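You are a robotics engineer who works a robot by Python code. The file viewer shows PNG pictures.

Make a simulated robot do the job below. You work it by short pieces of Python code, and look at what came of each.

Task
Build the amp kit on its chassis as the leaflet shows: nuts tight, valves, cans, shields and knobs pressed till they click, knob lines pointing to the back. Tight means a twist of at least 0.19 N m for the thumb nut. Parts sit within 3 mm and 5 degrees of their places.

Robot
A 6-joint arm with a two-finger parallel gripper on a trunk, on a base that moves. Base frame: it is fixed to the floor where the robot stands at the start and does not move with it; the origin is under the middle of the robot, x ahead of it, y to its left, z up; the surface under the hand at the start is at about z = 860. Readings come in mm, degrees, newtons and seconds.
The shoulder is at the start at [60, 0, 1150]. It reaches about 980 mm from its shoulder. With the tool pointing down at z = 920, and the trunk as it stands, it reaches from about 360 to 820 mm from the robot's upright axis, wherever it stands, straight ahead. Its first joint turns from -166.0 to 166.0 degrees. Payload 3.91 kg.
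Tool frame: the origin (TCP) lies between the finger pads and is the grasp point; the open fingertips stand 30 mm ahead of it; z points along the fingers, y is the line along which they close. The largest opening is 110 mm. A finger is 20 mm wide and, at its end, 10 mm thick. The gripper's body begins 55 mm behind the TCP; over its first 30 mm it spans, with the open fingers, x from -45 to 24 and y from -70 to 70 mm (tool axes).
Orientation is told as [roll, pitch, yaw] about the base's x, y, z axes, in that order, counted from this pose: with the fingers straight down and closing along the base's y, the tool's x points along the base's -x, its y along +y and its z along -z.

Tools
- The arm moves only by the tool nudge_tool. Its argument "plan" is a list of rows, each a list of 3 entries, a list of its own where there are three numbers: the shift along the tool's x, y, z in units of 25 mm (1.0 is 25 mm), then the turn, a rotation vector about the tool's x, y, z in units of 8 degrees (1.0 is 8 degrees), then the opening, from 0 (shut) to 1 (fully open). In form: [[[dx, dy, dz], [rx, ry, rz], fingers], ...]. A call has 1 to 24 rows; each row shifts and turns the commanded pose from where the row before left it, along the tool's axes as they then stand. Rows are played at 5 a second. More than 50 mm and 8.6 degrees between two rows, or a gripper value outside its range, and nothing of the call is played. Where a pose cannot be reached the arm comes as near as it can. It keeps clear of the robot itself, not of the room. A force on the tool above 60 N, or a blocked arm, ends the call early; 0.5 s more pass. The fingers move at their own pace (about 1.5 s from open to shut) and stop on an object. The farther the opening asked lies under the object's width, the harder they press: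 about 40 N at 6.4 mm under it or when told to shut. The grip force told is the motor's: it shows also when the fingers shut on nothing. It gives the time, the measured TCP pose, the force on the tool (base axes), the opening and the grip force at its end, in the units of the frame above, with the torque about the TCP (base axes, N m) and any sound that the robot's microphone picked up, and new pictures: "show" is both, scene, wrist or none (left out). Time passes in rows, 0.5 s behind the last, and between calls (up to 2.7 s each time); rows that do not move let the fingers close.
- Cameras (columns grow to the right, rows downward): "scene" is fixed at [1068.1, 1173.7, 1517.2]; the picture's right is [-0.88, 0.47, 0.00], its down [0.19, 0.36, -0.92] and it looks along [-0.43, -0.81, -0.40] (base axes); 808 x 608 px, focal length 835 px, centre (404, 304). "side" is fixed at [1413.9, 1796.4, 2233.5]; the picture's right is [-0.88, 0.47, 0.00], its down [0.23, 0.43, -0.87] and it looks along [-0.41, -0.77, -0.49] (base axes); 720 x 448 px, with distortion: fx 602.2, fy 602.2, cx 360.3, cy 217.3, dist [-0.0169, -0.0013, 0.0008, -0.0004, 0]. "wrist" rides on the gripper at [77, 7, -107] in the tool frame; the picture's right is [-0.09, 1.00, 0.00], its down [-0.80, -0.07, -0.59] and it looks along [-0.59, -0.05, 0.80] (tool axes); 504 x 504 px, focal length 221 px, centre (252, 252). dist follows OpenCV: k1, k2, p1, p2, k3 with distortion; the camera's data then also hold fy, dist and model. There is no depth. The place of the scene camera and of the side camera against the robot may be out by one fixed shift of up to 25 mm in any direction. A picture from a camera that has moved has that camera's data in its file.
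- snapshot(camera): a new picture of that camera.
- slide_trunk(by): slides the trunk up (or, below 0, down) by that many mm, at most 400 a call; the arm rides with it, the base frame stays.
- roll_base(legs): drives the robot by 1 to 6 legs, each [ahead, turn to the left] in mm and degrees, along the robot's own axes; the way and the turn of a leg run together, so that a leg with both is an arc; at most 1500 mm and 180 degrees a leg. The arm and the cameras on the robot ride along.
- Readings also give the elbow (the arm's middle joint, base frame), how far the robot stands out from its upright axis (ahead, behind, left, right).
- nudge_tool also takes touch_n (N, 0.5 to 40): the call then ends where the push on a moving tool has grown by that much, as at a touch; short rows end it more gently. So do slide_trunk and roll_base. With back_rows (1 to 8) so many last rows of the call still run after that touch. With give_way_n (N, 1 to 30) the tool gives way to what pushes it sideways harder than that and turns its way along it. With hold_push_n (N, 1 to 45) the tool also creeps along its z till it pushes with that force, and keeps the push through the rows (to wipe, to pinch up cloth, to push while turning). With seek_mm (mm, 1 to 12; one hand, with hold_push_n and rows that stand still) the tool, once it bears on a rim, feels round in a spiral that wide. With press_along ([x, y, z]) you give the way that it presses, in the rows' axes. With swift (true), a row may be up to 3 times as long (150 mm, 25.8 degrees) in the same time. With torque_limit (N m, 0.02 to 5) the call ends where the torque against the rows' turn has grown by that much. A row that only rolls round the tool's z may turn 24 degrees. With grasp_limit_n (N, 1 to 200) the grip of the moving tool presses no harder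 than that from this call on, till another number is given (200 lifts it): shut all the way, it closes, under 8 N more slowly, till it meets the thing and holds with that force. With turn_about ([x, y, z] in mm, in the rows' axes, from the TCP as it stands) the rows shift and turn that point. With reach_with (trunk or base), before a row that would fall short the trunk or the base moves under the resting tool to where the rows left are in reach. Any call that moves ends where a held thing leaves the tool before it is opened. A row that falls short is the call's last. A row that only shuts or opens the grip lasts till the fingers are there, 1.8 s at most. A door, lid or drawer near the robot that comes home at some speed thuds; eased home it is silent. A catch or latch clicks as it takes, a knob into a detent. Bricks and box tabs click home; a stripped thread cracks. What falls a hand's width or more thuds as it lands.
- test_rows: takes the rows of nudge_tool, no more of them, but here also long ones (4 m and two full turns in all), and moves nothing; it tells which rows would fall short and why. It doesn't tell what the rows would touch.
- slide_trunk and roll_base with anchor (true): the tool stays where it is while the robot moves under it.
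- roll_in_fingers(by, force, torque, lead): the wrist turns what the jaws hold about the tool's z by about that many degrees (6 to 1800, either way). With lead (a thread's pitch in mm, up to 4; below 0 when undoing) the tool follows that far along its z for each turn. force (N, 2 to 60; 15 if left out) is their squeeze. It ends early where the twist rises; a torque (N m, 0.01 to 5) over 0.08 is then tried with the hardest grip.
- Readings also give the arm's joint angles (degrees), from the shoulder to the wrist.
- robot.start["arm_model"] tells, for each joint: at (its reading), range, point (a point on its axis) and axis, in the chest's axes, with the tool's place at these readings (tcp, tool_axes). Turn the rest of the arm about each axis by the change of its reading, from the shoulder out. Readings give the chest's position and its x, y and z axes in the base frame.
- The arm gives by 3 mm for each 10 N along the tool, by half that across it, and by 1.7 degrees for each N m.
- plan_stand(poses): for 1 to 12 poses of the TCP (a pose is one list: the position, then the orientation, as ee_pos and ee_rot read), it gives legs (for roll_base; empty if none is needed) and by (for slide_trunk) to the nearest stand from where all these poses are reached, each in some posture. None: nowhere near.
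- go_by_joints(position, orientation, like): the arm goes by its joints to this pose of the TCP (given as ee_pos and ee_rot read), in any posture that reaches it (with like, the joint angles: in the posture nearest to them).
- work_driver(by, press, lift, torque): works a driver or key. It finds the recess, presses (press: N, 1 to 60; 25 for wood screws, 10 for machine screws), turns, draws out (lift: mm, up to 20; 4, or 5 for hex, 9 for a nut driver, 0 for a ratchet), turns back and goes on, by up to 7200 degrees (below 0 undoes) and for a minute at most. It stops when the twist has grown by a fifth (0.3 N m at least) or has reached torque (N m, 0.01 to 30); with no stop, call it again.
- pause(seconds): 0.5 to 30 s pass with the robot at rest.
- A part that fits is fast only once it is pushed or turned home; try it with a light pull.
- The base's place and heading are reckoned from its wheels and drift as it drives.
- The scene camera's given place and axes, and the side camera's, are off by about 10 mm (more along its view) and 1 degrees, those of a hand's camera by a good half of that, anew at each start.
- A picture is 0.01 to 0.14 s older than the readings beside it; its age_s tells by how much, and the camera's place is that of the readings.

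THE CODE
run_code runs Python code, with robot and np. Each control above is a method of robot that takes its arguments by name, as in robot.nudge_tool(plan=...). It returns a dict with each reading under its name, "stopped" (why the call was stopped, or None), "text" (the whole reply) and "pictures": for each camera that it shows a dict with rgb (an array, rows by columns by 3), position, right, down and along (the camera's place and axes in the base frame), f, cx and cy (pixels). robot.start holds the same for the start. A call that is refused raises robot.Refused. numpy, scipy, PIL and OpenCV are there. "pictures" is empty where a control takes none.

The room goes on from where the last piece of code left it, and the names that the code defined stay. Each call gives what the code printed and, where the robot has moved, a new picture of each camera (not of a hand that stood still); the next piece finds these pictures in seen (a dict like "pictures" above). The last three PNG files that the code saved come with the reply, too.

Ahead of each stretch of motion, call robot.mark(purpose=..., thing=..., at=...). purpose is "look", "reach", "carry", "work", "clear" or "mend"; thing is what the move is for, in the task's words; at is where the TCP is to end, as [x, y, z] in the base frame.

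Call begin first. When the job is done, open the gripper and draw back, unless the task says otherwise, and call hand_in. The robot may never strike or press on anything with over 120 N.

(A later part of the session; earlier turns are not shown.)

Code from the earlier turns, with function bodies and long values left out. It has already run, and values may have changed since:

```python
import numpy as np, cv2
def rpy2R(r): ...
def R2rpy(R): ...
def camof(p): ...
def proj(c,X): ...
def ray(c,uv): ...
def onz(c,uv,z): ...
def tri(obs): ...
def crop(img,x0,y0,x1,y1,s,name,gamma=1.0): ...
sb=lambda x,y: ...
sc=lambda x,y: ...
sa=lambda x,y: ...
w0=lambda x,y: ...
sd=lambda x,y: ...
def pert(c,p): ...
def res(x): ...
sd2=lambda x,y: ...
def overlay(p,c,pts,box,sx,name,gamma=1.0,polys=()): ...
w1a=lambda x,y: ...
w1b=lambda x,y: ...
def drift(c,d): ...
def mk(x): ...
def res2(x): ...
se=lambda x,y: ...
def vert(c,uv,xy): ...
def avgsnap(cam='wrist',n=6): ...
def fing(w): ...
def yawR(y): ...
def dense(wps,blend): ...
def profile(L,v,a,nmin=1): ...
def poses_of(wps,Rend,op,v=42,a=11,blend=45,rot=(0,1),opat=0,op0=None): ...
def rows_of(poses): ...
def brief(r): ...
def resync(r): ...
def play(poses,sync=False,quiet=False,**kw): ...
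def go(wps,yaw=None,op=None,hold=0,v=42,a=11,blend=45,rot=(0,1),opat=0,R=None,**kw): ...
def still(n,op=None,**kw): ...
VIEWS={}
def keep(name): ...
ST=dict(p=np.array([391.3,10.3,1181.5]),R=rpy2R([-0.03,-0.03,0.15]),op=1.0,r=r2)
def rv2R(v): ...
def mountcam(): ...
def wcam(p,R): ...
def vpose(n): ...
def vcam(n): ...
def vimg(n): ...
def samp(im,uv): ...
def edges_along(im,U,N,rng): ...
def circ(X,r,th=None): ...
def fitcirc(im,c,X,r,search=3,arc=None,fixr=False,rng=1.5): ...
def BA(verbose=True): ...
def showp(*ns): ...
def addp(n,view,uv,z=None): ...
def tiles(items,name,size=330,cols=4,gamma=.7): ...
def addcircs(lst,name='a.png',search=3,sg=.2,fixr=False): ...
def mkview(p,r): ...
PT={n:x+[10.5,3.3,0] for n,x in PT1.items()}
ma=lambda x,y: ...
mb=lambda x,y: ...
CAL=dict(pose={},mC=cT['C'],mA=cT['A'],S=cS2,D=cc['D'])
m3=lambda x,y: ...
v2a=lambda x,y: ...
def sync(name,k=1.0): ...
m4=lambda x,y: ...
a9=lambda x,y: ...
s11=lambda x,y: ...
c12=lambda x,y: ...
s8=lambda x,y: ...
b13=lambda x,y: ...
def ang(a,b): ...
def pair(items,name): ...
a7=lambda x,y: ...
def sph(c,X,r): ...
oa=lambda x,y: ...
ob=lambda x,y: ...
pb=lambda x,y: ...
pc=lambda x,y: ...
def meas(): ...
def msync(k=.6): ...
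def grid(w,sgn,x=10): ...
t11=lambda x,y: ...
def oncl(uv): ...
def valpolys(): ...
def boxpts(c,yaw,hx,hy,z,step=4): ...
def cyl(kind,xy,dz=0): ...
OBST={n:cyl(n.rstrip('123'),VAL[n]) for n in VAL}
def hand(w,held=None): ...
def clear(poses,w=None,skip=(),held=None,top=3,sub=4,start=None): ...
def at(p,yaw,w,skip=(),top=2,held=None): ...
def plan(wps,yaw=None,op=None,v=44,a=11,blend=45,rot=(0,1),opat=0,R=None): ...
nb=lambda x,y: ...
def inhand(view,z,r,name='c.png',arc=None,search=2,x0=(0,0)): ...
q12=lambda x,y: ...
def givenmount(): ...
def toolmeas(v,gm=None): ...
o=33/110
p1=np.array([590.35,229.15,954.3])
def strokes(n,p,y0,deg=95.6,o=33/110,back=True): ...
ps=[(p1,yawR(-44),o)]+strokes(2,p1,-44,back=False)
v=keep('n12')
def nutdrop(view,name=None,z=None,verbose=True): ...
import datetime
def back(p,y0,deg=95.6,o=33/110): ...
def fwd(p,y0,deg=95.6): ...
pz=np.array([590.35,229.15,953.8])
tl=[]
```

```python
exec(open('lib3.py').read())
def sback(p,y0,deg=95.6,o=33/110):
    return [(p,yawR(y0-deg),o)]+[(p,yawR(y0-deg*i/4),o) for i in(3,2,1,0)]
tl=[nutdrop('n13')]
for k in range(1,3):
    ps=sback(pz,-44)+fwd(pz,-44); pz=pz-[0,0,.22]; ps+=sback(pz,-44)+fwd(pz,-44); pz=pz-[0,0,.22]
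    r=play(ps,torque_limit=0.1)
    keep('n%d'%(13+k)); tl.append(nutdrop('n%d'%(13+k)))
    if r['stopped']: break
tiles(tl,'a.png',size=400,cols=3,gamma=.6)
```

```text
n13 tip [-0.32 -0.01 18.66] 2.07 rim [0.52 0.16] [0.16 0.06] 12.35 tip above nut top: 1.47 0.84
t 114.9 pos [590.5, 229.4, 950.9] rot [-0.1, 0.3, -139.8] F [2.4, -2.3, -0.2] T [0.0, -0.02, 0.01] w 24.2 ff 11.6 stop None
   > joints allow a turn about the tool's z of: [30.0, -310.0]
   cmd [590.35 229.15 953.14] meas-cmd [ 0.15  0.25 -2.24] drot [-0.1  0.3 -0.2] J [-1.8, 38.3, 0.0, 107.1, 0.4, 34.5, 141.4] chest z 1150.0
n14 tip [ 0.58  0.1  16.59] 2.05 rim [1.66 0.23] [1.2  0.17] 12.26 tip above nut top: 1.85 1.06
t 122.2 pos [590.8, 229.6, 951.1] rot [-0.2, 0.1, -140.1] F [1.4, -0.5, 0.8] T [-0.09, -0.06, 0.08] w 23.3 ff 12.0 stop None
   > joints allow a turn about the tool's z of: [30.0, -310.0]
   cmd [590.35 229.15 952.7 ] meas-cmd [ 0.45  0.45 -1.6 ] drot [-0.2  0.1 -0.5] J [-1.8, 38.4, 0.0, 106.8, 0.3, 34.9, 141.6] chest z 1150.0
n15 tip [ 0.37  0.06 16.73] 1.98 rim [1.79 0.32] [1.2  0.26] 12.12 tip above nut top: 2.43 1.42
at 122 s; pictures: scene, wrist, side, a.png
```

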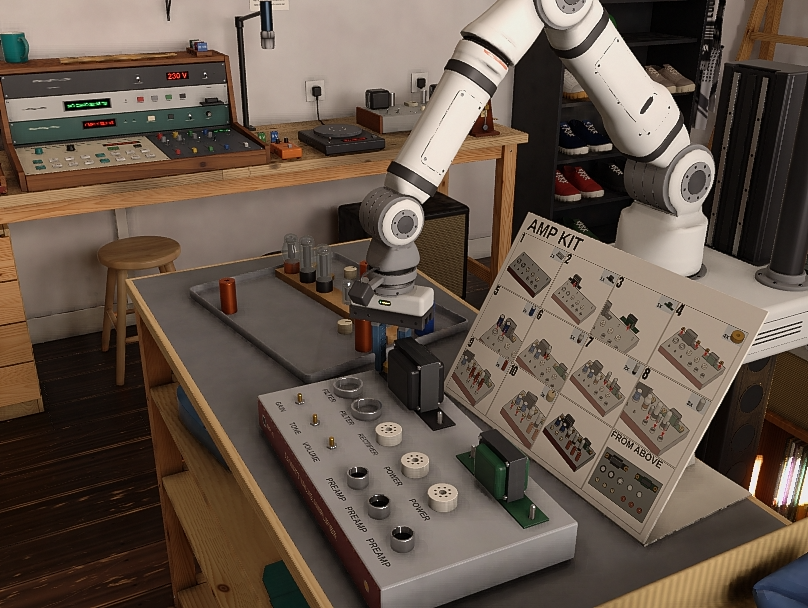

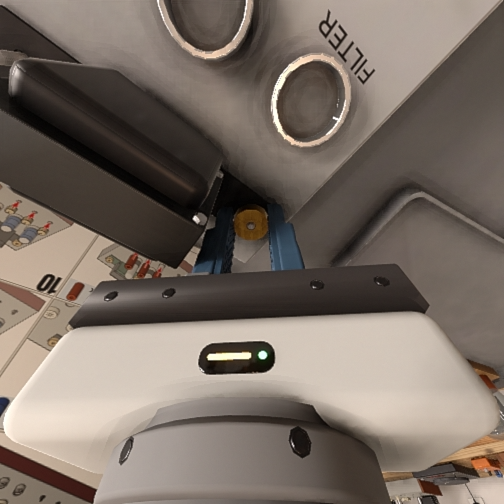

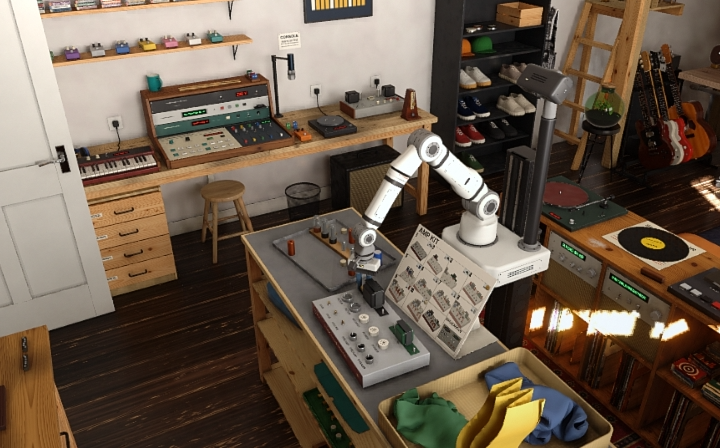

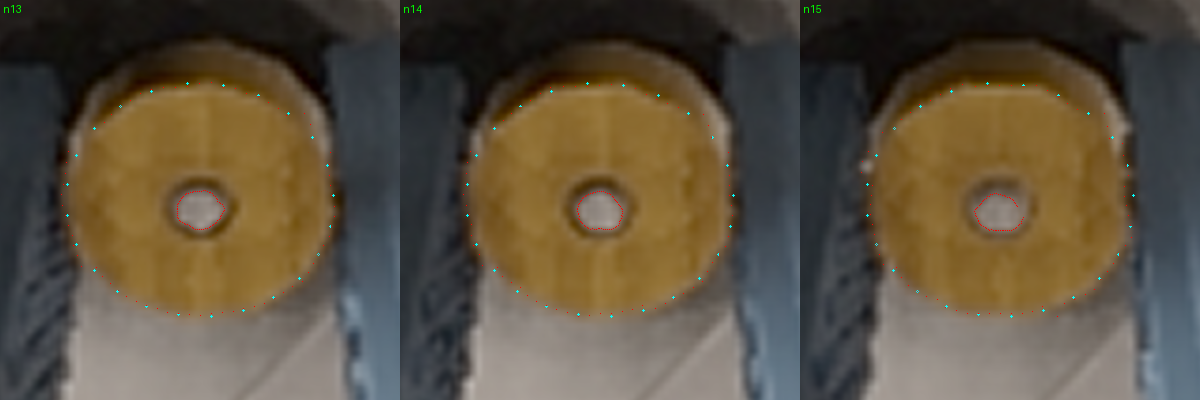

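```python
tl=[]; pz=np.array([590.35,229.15,952.7])
for k in range(5):
    ps=sback(pz,-44)+fwd(pz,-44)
    r=play(ps,torque_limit=0.1)
    keep('n%d'%(16+k)); tl.append(nutdrop('n%d'%(16+k)))
    if r['stopped'] or r['ft_torque'][2]>0.07: break
tiles(tl,'a.png',size=400,cols=3,gamma=.6)
```

```text
t 126.6 pos [591.0, 229.8, 951.0] rot [-0.1, 0.3, -140.0] F [3.8, -3.1, -0.2] T [0.0, 0.02, -0.02] w 23.1 ff 11.9 stop None
   > joints allow a turn about the tool's z of: [30.0, -310.0]
   cmd [590.35 229.15 952.7 ] meas-cmd [ 0.65  0.65 -1.7 ] drot [-0.1  0.3 -0.4] J [-1.8, 38.3, 0.0, 107.1, 0.4, 34.4, 141.6] chest z 1149.3
n16 tip [-0.23  0.17 16.88] 2.08 rim [1.35 0.44] [0.89 0.35] 12.19 tip above nut top: 2.73 1.92
t 131.4 pos [590.6, 229.5, 950.8] rot [-0.1, -0.1, -140.0] F [1.3, -1.7, -0.6] T [0.04, -0.04, 0.02] w 23.5 ff 11.4 stop None
   > joints allow a turn about the tool's z of: [30.0, -310.0]
   cmd [590.35 229.15 952.7 ] meas-cmd [ 0.25  0.35 -1.9 ] drot [-0.1 -0.1 -0.4] J [-1.9, 38.4, 0.0, 106.9, 0.0, 34.8, 142.0] chest z 1149.3
n17 tip [ 0.71  0.12 16.23] 2.1 rim [2.52 0.43] [1.94 0.3 ] 12.11 tip above nut top: 3.11 2.11
t 135.3 pos [590.6, 229.5, 950.7] rot [-0.1, 0.2, -140.2] F [1.4, -2.4, 0.1] T [-0.03, -0.01, 0.02] w 23.1 ff 11.9 stop None
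   > joints allow a turn about the tool's z of: [30.0, -310.0]
   cmd [590.35 229.15 952.7 ] meas-cmd [ 0.25  0.35 -2.  ] drot [-0.1  0.2 -0.6] J [-1.8, 38.3, 0.0, 107.0, 0.3, 34.5, 141.9] chest z 1149.3
n18 tip [ 0.42 -0.03 16.4 ] 1.9 rim [2.35 0.41] [1.75 0.34] 12.09 tip above nut top: 3.29 2.27
t 139.3 pos [590.5, 229.4, 951.1] rot [-0.1, 0.2, -140.1] F [2.0, -1.4, 1.3] T [0.02, 0.02, -0.03] w 23.1 ff 11.5 stop None
   > joints allow a turn about the tool's z of: [30.0, -310.0]
   cmd [590.35 229.15 952.7 ] meas-cmd [ 0.15  0.25 -1.6 ] drot [-0.1  0.2 -0.5] J [-1.8, 38.3, 0.0, 107.0, 0.2, 34.6, 141.8] chest z 1149.4
n19 tip [ 0.58 -0.01 16.74] 2.02 rim [2.74 0.46] [2.08 0.34] 12.05 tip above nut top: 3.70 2.58
t 143.2 pos [590.8, 229.8, 950.9] rot [0.0, 0.1, -139.9] F [4.3, -3.6, -0.2] T [-0.02, 0.0, 0.04] w 23.1 ff 12.0 stop None
   > joints allow a turn about the tool's z of: [30.0, -310.0]
   cmd [590.35 229.15 952.7 ] meas-cmd [ 0.45  0.65 -1.8 ] drot [ 0.   0.1 -0.3] J [-1.9, 38.3, 0.0, 107.0, 0.0, 34.5, 141.9] chest z 1149.4
n20 tip [ 0.02  0.21 16.46] 2.11 rim [2.47 0.48] [1.85 0.4 ] 12.04 tip above nut top: 4.19 3.12
at 143 s; pictures: scene, wrist, side, a.png
```

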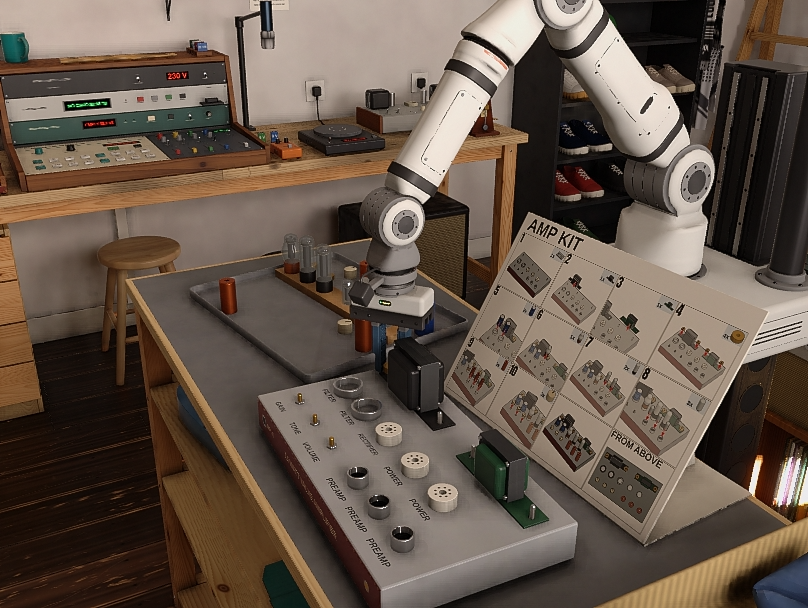

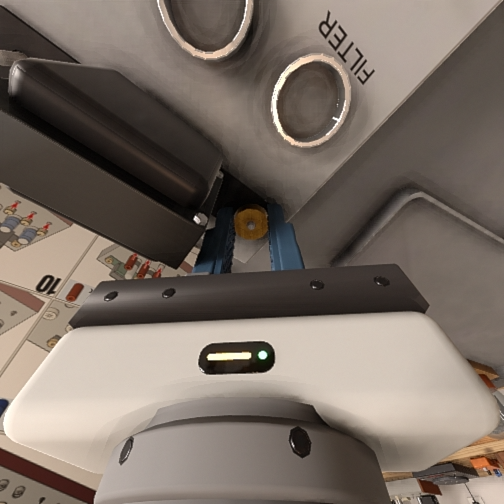

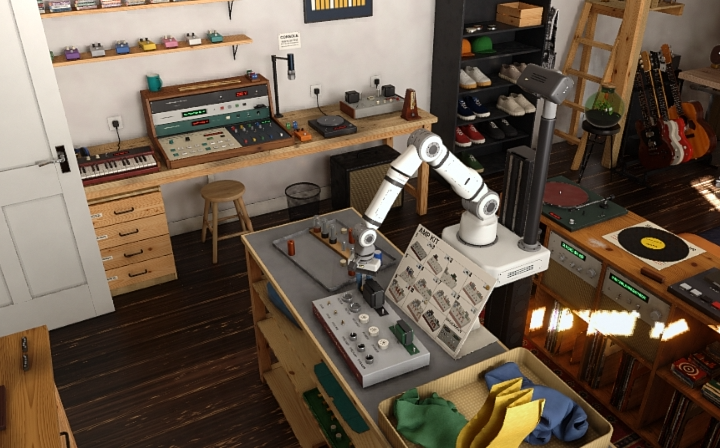

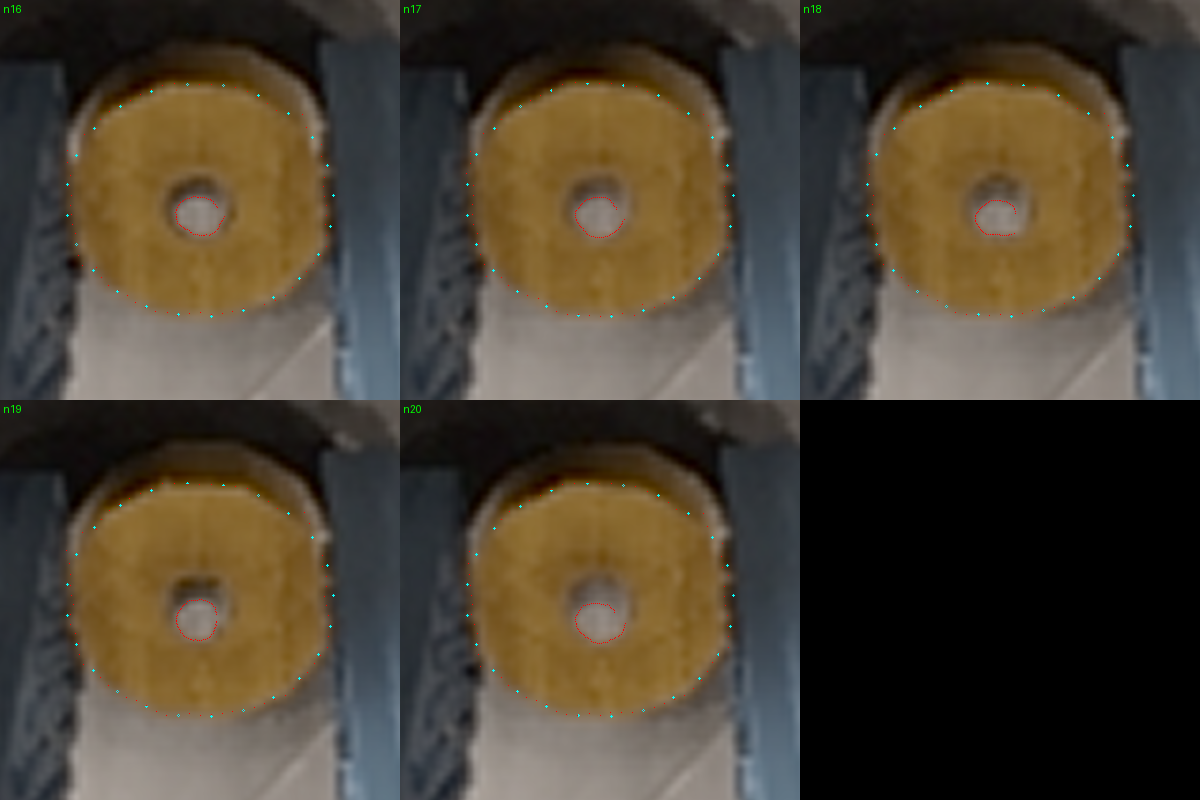

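```python
tl=[]
for k in range(4):
    ps=sback(pz,-44)+fwd(pz,-44)
    r=play(ps,torque_limit=0.1)
    keep('n%d'%(21+k)); tl.append(nutdrop('n%d'%(21+k)))
    if r['stopped'] or r['ft_torque'][2]>0.09: break
tiles(tl,'a.png',size=400,cols=3,gamma=.6)
crop(avgsnap('scene',6)['rgb'],365,335,425,395,14,'b.png',.55)
```

```text
t 147.8 pos [590.3, 229.3, 950.9] rot [0.0, 0.0, -140.0] F [1.0, -0.8, 1.2] T [-0.03, 0.0, 0.01] w 23.1 ff 12.2 stop None
   > joints allow a turn about the tool's z of: [30.0, -310.0]
   cmd [590.35 229.15 952.7 ] meas-cmd [-0.05  0.15 -1.8 ] drot [ 0.   0.  -0.4] J [-1.9, 38.4, 0.0, 107.0, 0.0, 34.6, 142.0] chest z 1149.4
n21 tip [ 0.68 -0.05 16.94] 1.89 rim [3.13 0.34] [2.44 0.29] 12.03 tip above nut top: 4.22 3.02
t 151.6 pos [590.2, 229.8, 951.1] rot [-0.3, 0.0, -94.6] F [-1.3, -1.8, 0.2] T [0.01, -0.03, -0.03] w 23.4 ff 11.8 stop stopped in row 10: the torque grew by the amount asked; the commanded pose is now the measured one
   > joints allow a turn about the tool's z of: [70.0, -270.0]
   > stopped in row 10: the torque grew by the amount asked; the commanded pose is now the measured one
   cmd [590.35 229.15 952.7 ] meas-cmd [-0.15  0.65 -1.6 ] drot [-0.3  0.  45. ] J [-1.9, 38.5, 0.0, 106.7, 0.0, 35.1, 96.6] chest z 1150.0
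n22 tip [ 0.56  0.06 16.42] 2.19 rim [2.92 0.31] [3.46 0.51] 13.06 tip above nut top: 4.04 4.95
at 152 s; pictures: scene, wrist, side, a.png, b.png
```

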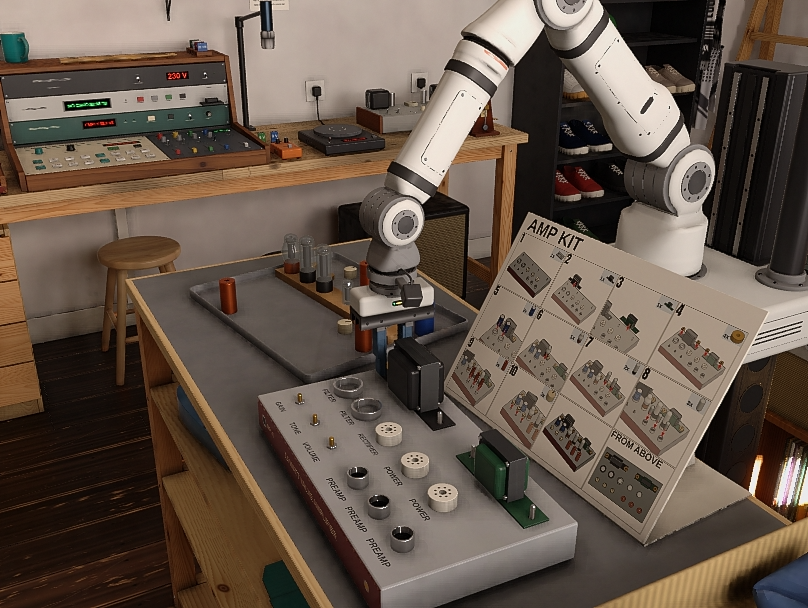

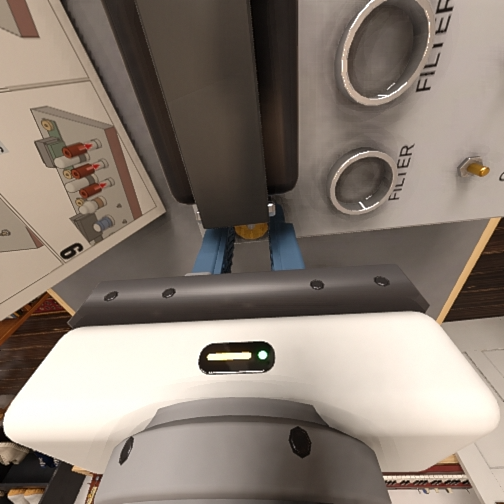

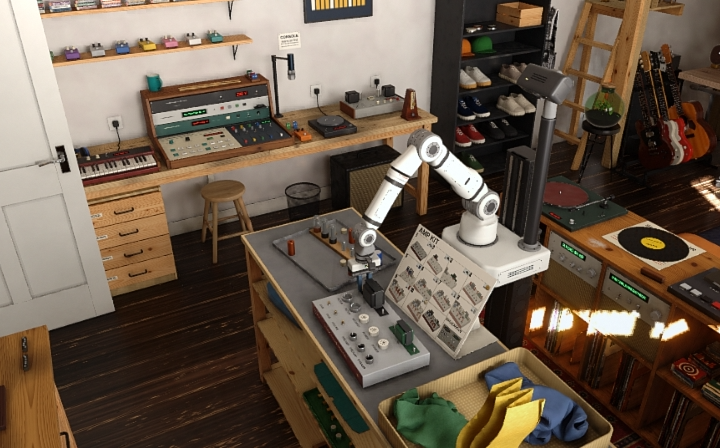

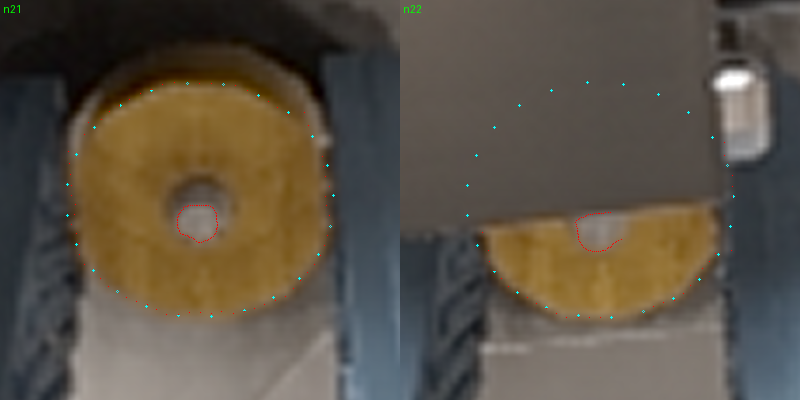

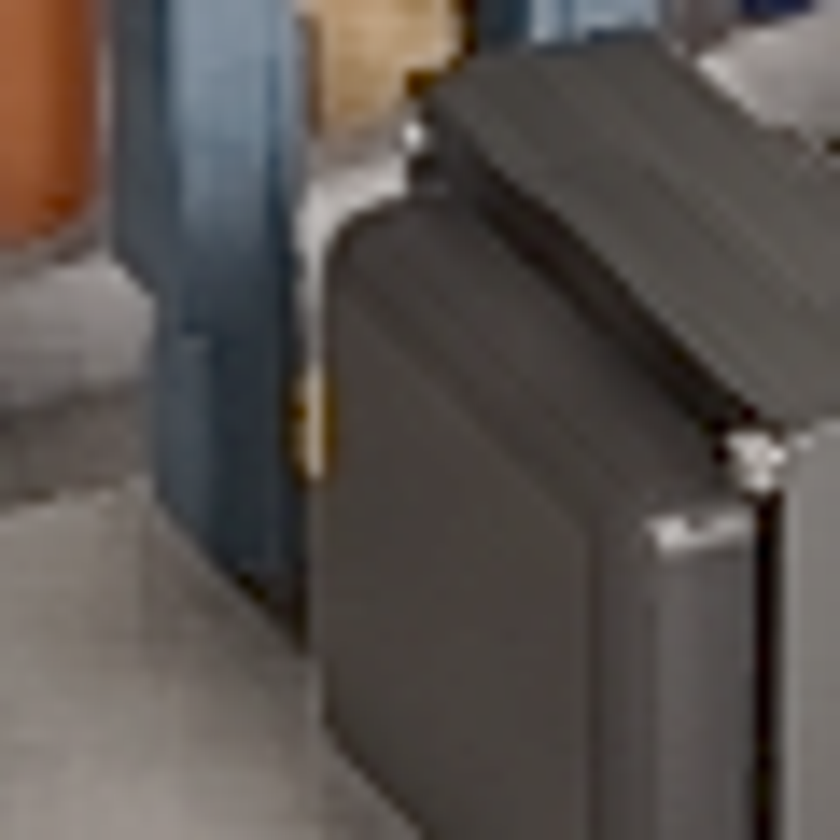

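```python
ST['p'],ST['R']=toolmeas(VIEWS['n22'])
p0,R0_=ST['p'].copy(),ST['R'].copy()
ps=[(p0,R0_,0.)]*3+[(p0,R0_@rv2R([0,0,a]),0.) for a in np.arange(1,21)*2.0]
r=play(ps,torque_limit=0.28,grasp_limit_n=200)
v=keep('n23')
pair([(VIEWS[k]['rgb'],(215,185,285,255),9,.6) for k in('n22','n23')],'a.png')
```

```text
t 154.6 pos [590.2, 228.4, 951.9] rot [0.0, 0.1, -102.3] F [-0.2, -1.5, 0.5] T [-0.06, -0.03, -0.21] w 22.8 ff 38.0 stop stopped in row 8: the torque grew by the amount asked; the commanded pose is now the measured one
   > joints allow a turn about the tool's z of: [60.0, -270.0]
   > stopped in row 8: the torque grew by the amount asked; the commanded pose is now the measured one
   cmd [589.91 229.26 951.22] meas-cmd [ 0.29 -0.86  0.68] drot [ 0.23  0.27 32.25] J [-1.9, 38.4, 0.0, 106.8, 0.0, 34.9, 104.3] chest z 1150.0
at 155 s; pictures: scene, wrist, side, a.png
```

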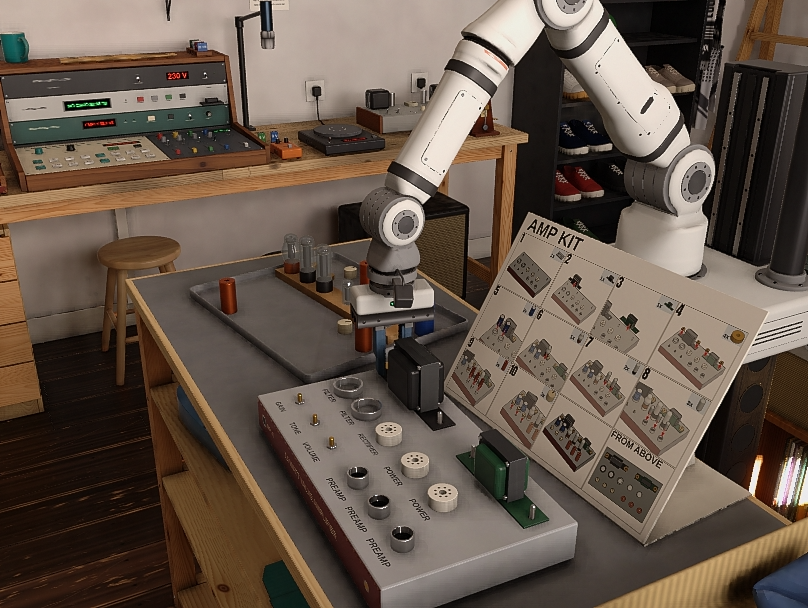

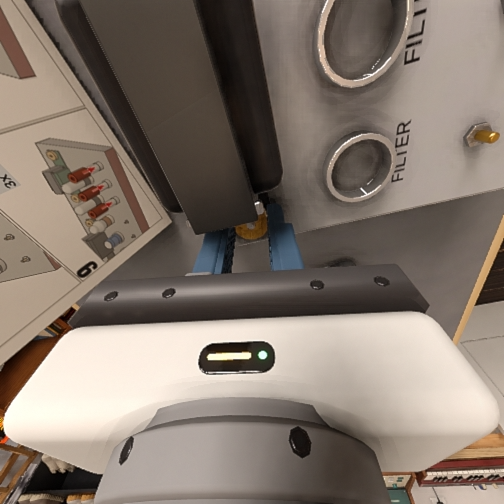

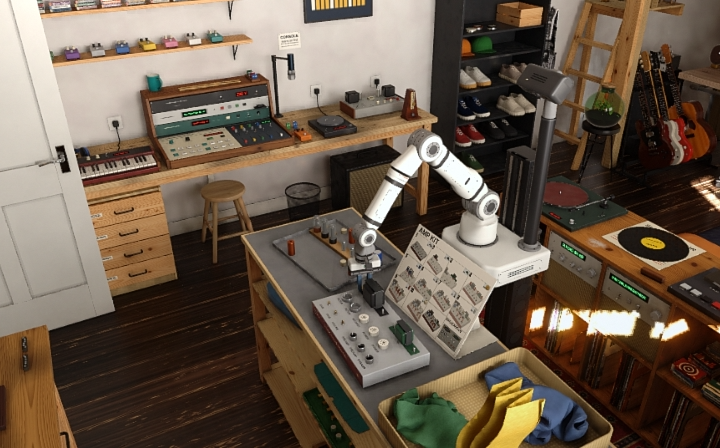

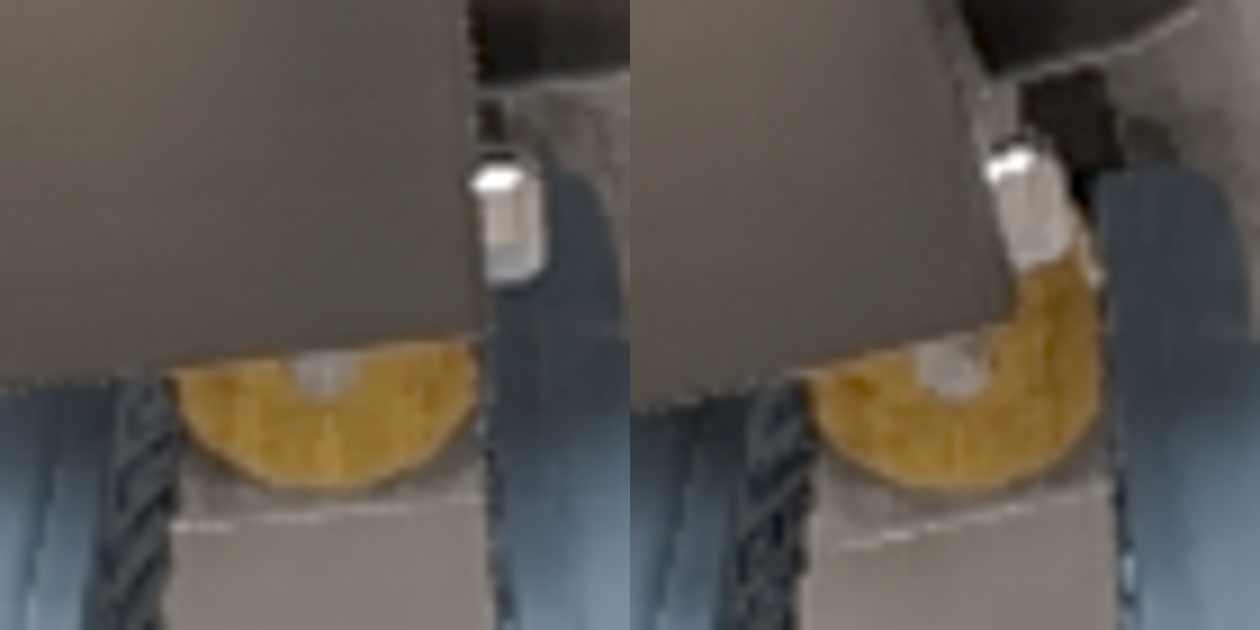

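```python
def creep(deg,n=2,hold=2):
    p0,R0_=ST['p'].copy(),ST['R'].copy()
    ps=[(p0,R0_@rv2R([0,0,deg*(i+1)/n]),0.) for i in range(n)]; ps+=[ps[-1]]*hold
    r=play(ps,quiet=True); print('  yaw',r['ee_rot'][2],'J',r['joint angles'][6],'T',r['ft_torque'],'F',r['contact_force'],'w',r['grip_width'],[l for l in r['text'].split('\n') if 'sound' in l or 'heard' in l]); return r
for k in range(4):
    r=creep(2.0 if k==0 else 1.5,hold=1)
    if r['ft_torque'][2]>0.27: break
```

```text
yaw -103.3 J 105.4 T [0.02, -0.03, 0.34] F [2.4, -1.7, 1.3] w 22.8 []
at 155 s; pictures: scene, wrist, side
```

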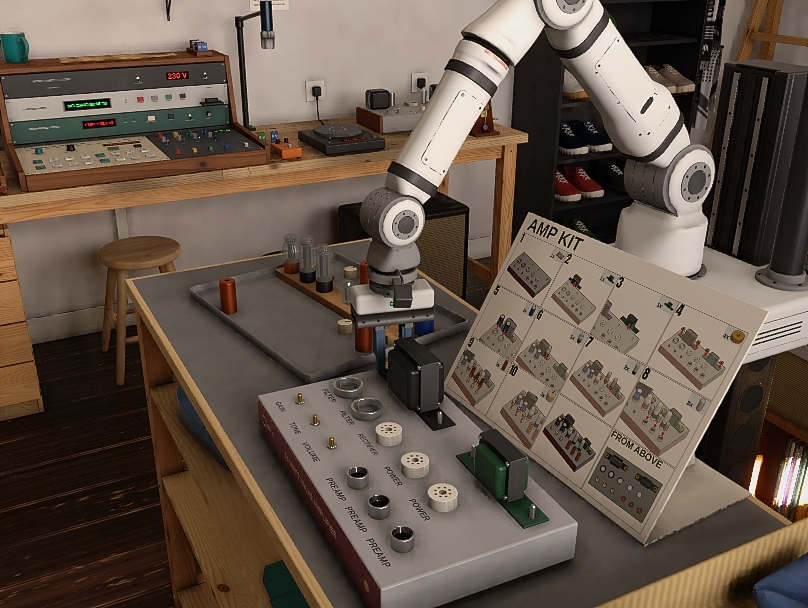

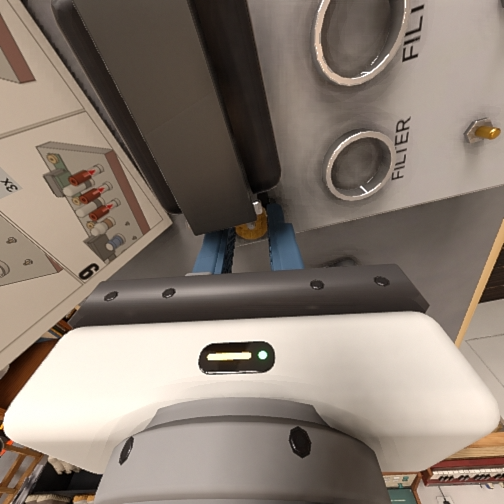

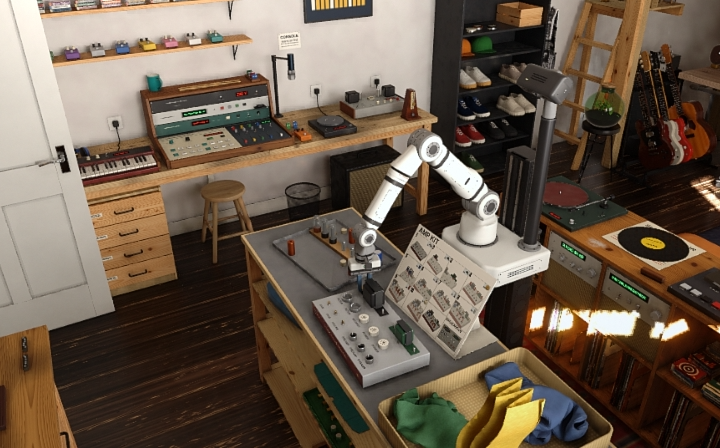

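```python
keep('n24')
OBST['nutA']=np.array([[*PT['st1t'][:2],13,932]])
ST['p'],ST['R']=toolmeas(VIEWS['n24']); ST['R']=ST['R']@rv2R([0,0,.6])
robot.mark(purpose='clear',thing='thumb nut',at=[590,229,1030])
r=play([(ST['p'],ST['R'],.33)]); msync(.7)
n=PT['nut2']; p=ST['p']
ps=plan([[p[0],p[1],985],[p[0]-12,p[1]-50,1035],[n[0],n[1],1045],[n[0],n[1],945]],yaw=-170.5,op=.34,blend=[15,40,22],rot=(.2,.8))
print(len(ps),clear(ps,skip=('nutA',),top=4)); t=robot.test_rows(plan=rows_of(ps)); print(t['text'])
```

```text
t 156.1 pos [588.5, 230.4, 952.4] rot [-0.1, 0.0, -103.8] F [-0.2, -0.4, -0.3] T [-0.02, 0.01, 0.03] w 36.9 ff 0.1 stop None
   > mean force: [0.91, -1.18, 0.4]
   > joints allow a turn about the tool's z of: [60.0, -280.0]
   cmd [590.27 229.09 951.42] meas-cmd [-1.77  1.31  0.98] drot [0.01 0.04 0.08] J [-2.0, 38.4, 0.0, 107.0, 0.0, 34.7, 105.9] chest z 1149.9
   meas [588.89 229.88 952.02] [  -0.07   -0.04 -103.77] err [-1.38  0.8   0.6 ]
19 [((14.5, 'tip', [589.0, 230.0, 953.0]), 'st1t'), ((15.2, 'tip', [589.0, 230.0, 953.0]), 'chassis'), ((16.6, 'carrier', [589.0, 230.0, 953.0]), 'mains'), ((24.1, 'finger', [484.0, -260.0, 945.0]), 'rect')]
every row is in reach
at 156 s; pictures: scene, wrist, side
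```

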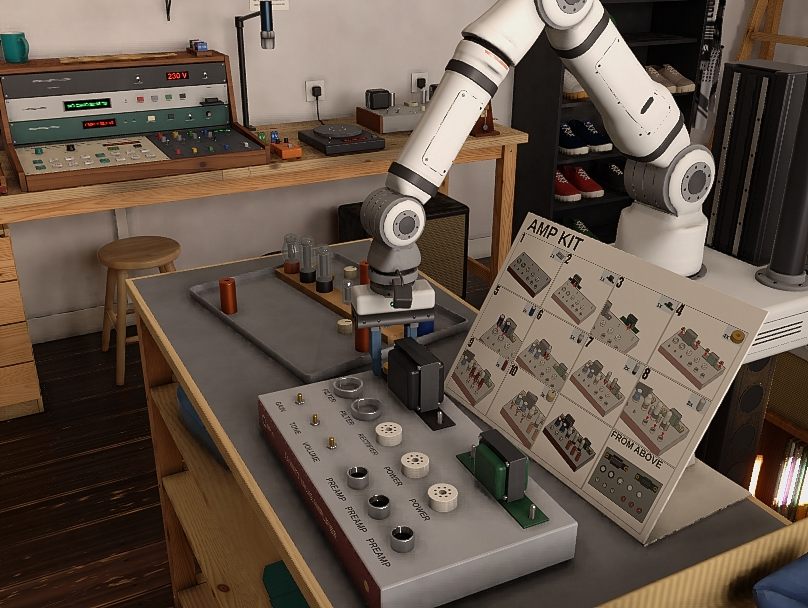

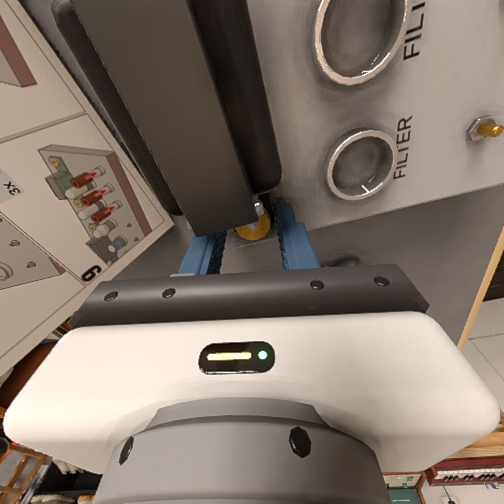

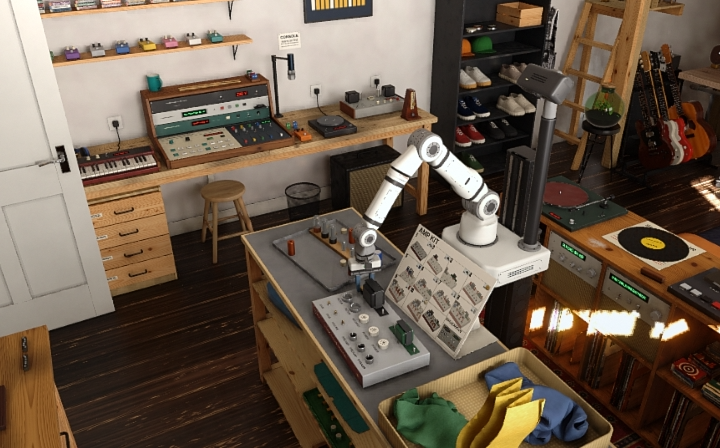

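```python
keep('n25')
robot.mark(purpose='reach',thing='thumb nut',at=[n[0],n[1],897.5])
r=play(ps)
v=keep('p0')
PROF=dict(rect=[(882,16),(903,16),(928,20),(950,13.5)],pw=[(882,16),(903,16),(962,15.3)],pre=[(883,10.5),(920,10.5)])
overlay(v['p'],vcam('p0'),PT,(0,0,504,330),3,'a.png',0.7,valpolys())
addcircs([('p0','nut2'),('p0','nut1'),('p0','kn2'),('p0','shB'),('p0','nut3')],name='c.png')
```

```text
t 160.4 pos [483.2, -258.5, 946.2] rot [0.2, 0.0, -170.5] F [-0.5, 0.8, -0.7] T [-0.02, 0.01, -0.02] w 36.9 ff 0.0 stop None
   > joints allow a turn about the tool's z of: [50.0, -290.0]
   cmd [ 483.5  -259.73  945.  ] meas-cmd [-0.3   1.23  1.2 ] drot [ 0.2  0.  -0. ] J [48.9, 49.9, 0.0, 83.7, -0.1, 46.3, 121.9] chest z 1149.9
p0 nut2 [ 483.91 -259.03  877.64] d [0.4 0.7] r 12.75 res 0.11
p0 nut1 [ 489.84 -331.62  877.64] d [0.5  0.94] r 12.83 res 0.12
p0 kn2 [ 434.65 -258.6   882.03] d [0.56 0.7 ] r 12.88 res 0.13
p0 shB [ 438.61 -170.36  925.61] d [0.63 1.07] r 14.78 res 0.23
p0 nut3 [ 447.78 -111.13  877.65] d [1.24 0.48] r 12.60 res 0.16
at 160 s; pictures: scene, wrist, side, a.png, c.png
```

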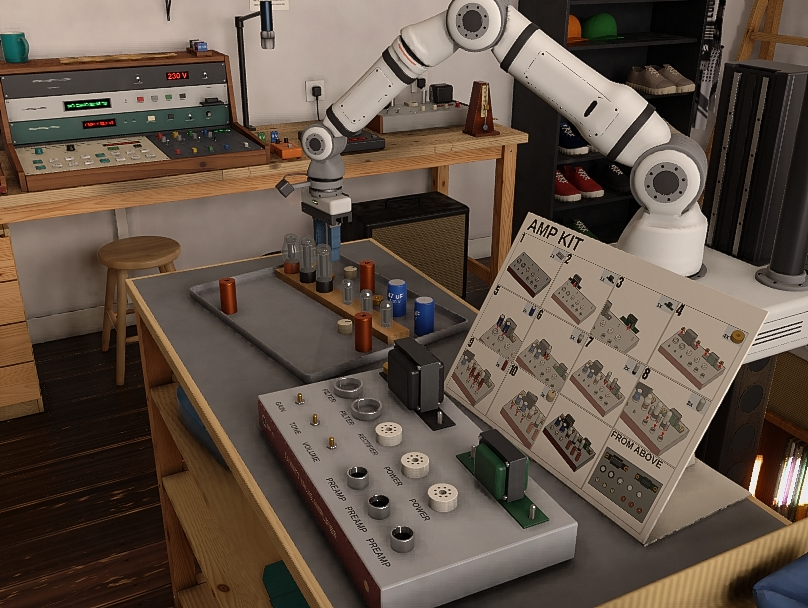

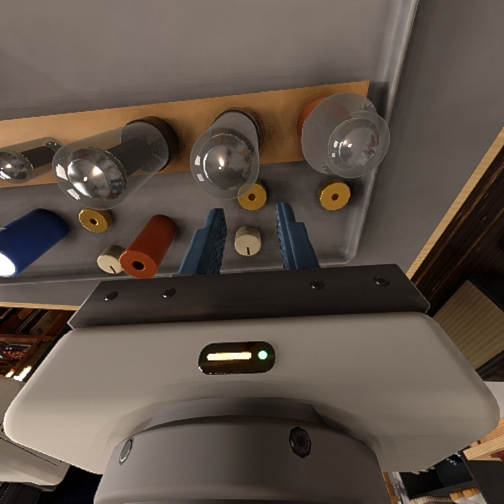

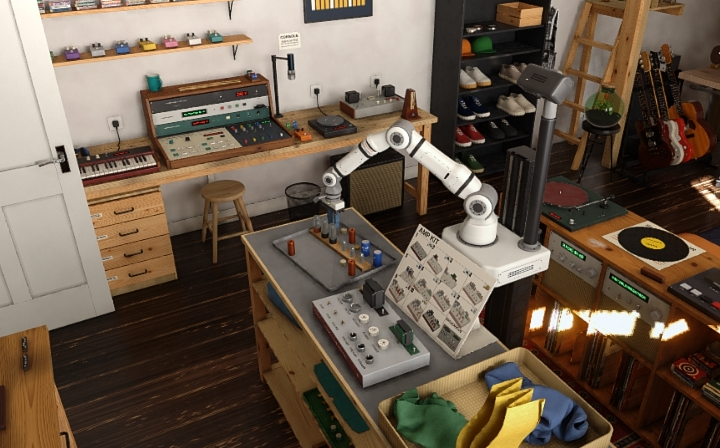

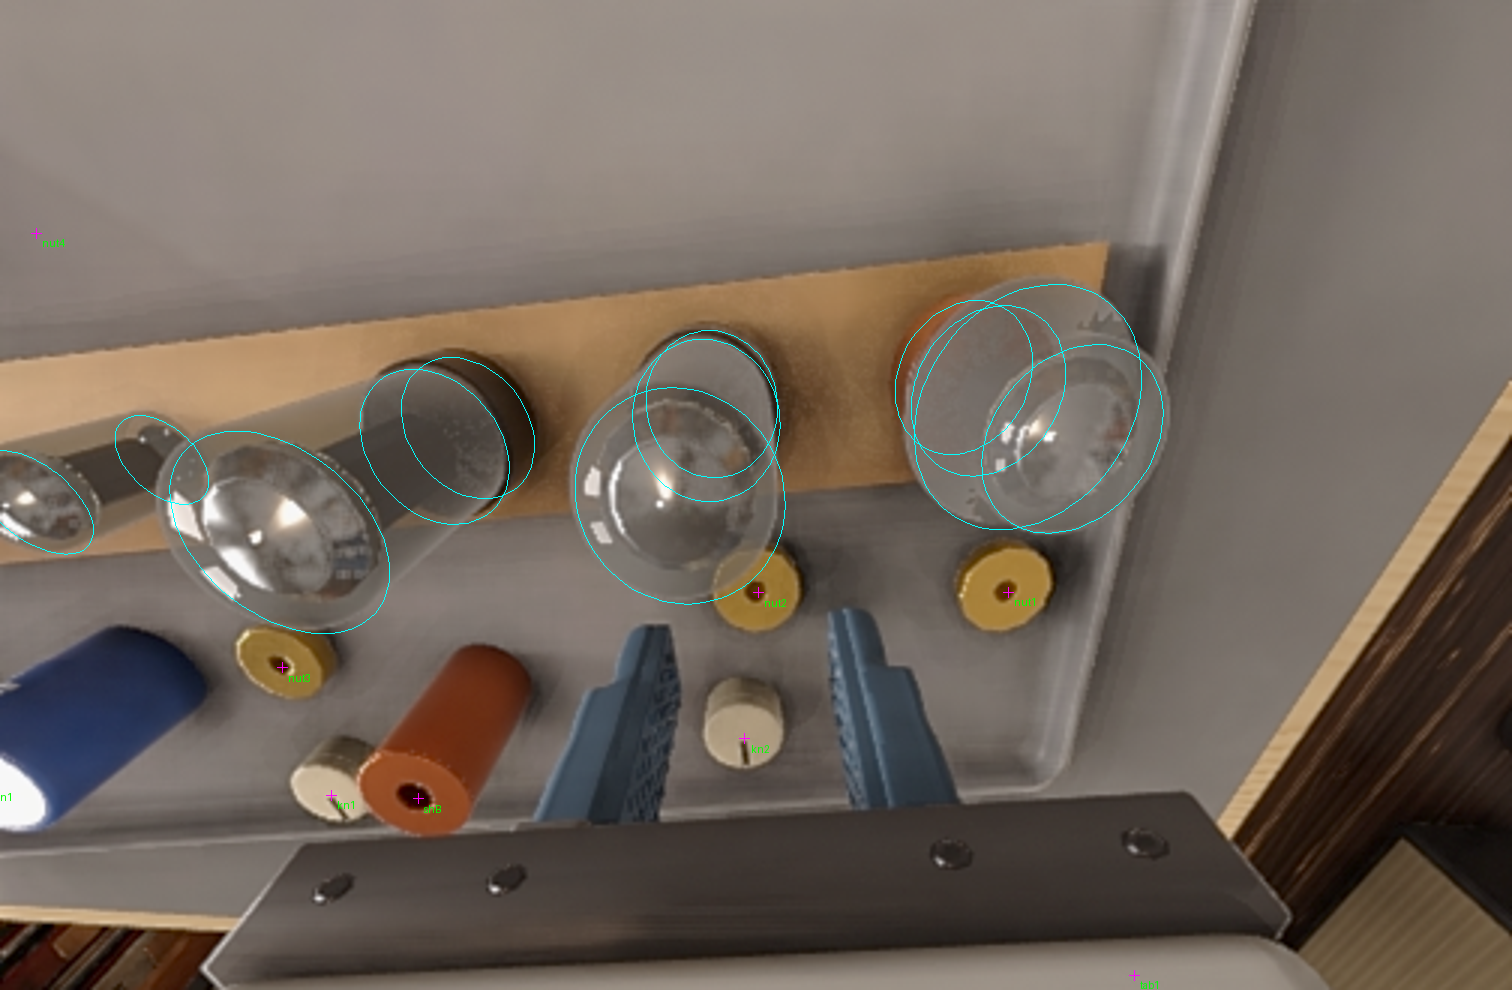

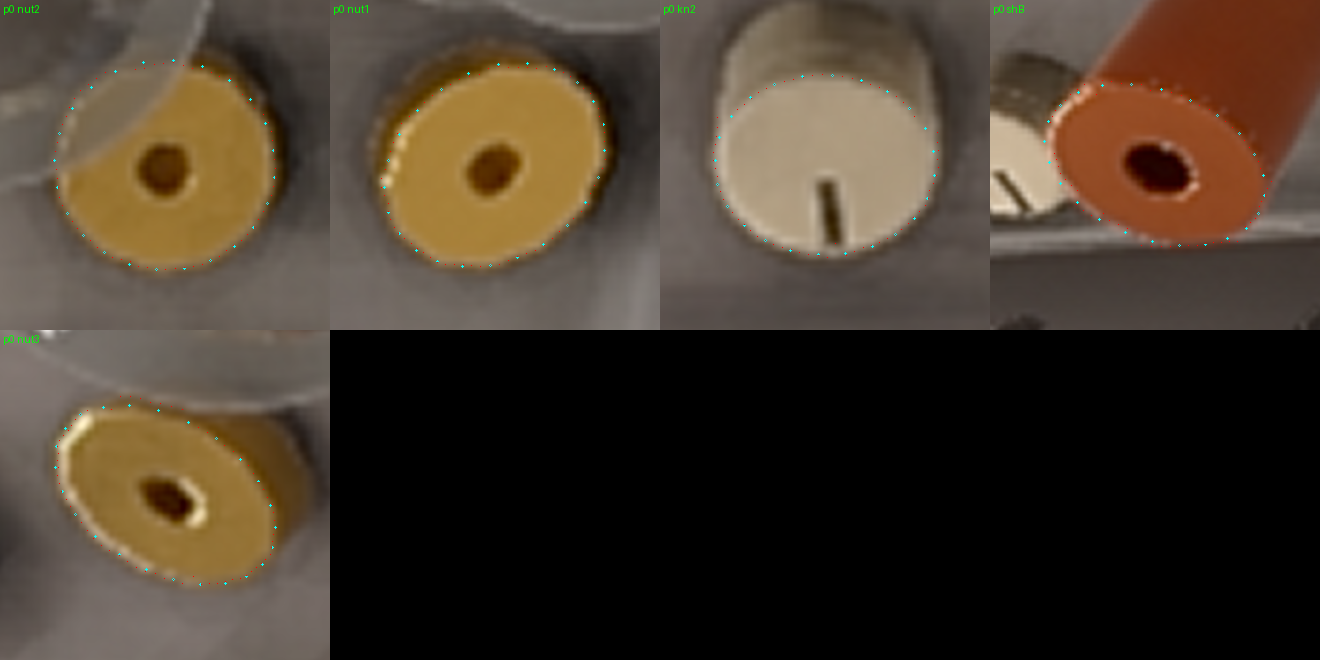

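```python
BA(False); showp('nut2','nut1','nut3'); sync('p0',.7)
def pick(xy,z,yaw,op,skip,lim=20,zmid=18,v=14,close=0.0,chk=2.5,touch=None):
    ps=poses_of([[xy[0],xy[1],z+zmid],[xy[0],xy[1],z]],yawR(yaw),op,v=v,a=6,blend=8,rot=(0,.5))
    cl=clear(ps,skip=skip); print('   clear',cl); assert cl[0][0][0]>chk
    ps+=[ps[-1],(ps[-1][0],ps[-1][1],close)]
    return play(ps,grasp_limit_n=lim)
r=pick(PT['nut2'],897.3,-170.5,.33,('nut2',))
v=keep('p1'); p,R=vpose('p1'); zt=p[2]-PT['nut2'][2]
H=inhand('p1',zt,3.1,name='a.png',search=2)
```

```text
nut2 [ 483.48 -259.5   877.49] sd [0.29 0.3  0.54] ['v0', 'v1', 'v2', 'p0']
nut1 [ 489.47 -332.21  877.47] sd [0.32 0.36 0.54] ['v0', 'v1', 'v2', 'p0']
nut3 [ 446.72 -111.46  877.47] sd [0.22 0.23 0.53] ['S', 'v0', 'D', 'v1', 'v2', 'n0', 'p0']
   at [ 483.19 -259.17  945.49] [   0.1    -0.   -170.47]
   clear [((5.3, 'flange', [483.0, -259.0, 897.0]), 'pw1'), ((5.3, 'flange', [483.0, -259.0, 897.0]), 'pw2'), ((11.7, 'body', [483.0, -259.0, 897.0]), 'rect')]
t 163.0 pos [483.8, -261.4, 896.8] rot [0.2, 0.0, -170.5] F [0.3, 0.1, 1.4] T [0.0, 0.01, -0.01] w 24.5 ff 18.9 stop None
   > mean force: [-0.07, -0.06, 0.27]
   > joints allow a turn about the tool's z of: [50.0, -290.0]
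   cmd [ 483.48 -259.5   897.3 ] meas-cmd [ 0.32 -1.9  -0.5 ] drot [ 0.2  0.  -0. ] J [48.9, 54.7, 0.0, 82.9, -0.2, 42.2, 121.9] chest z 1150.0
   in hand [-0.31  0.15 18.96] r 3.41 res 0.10
at 163 s; pictures: scene, wrist, side, a.png
```

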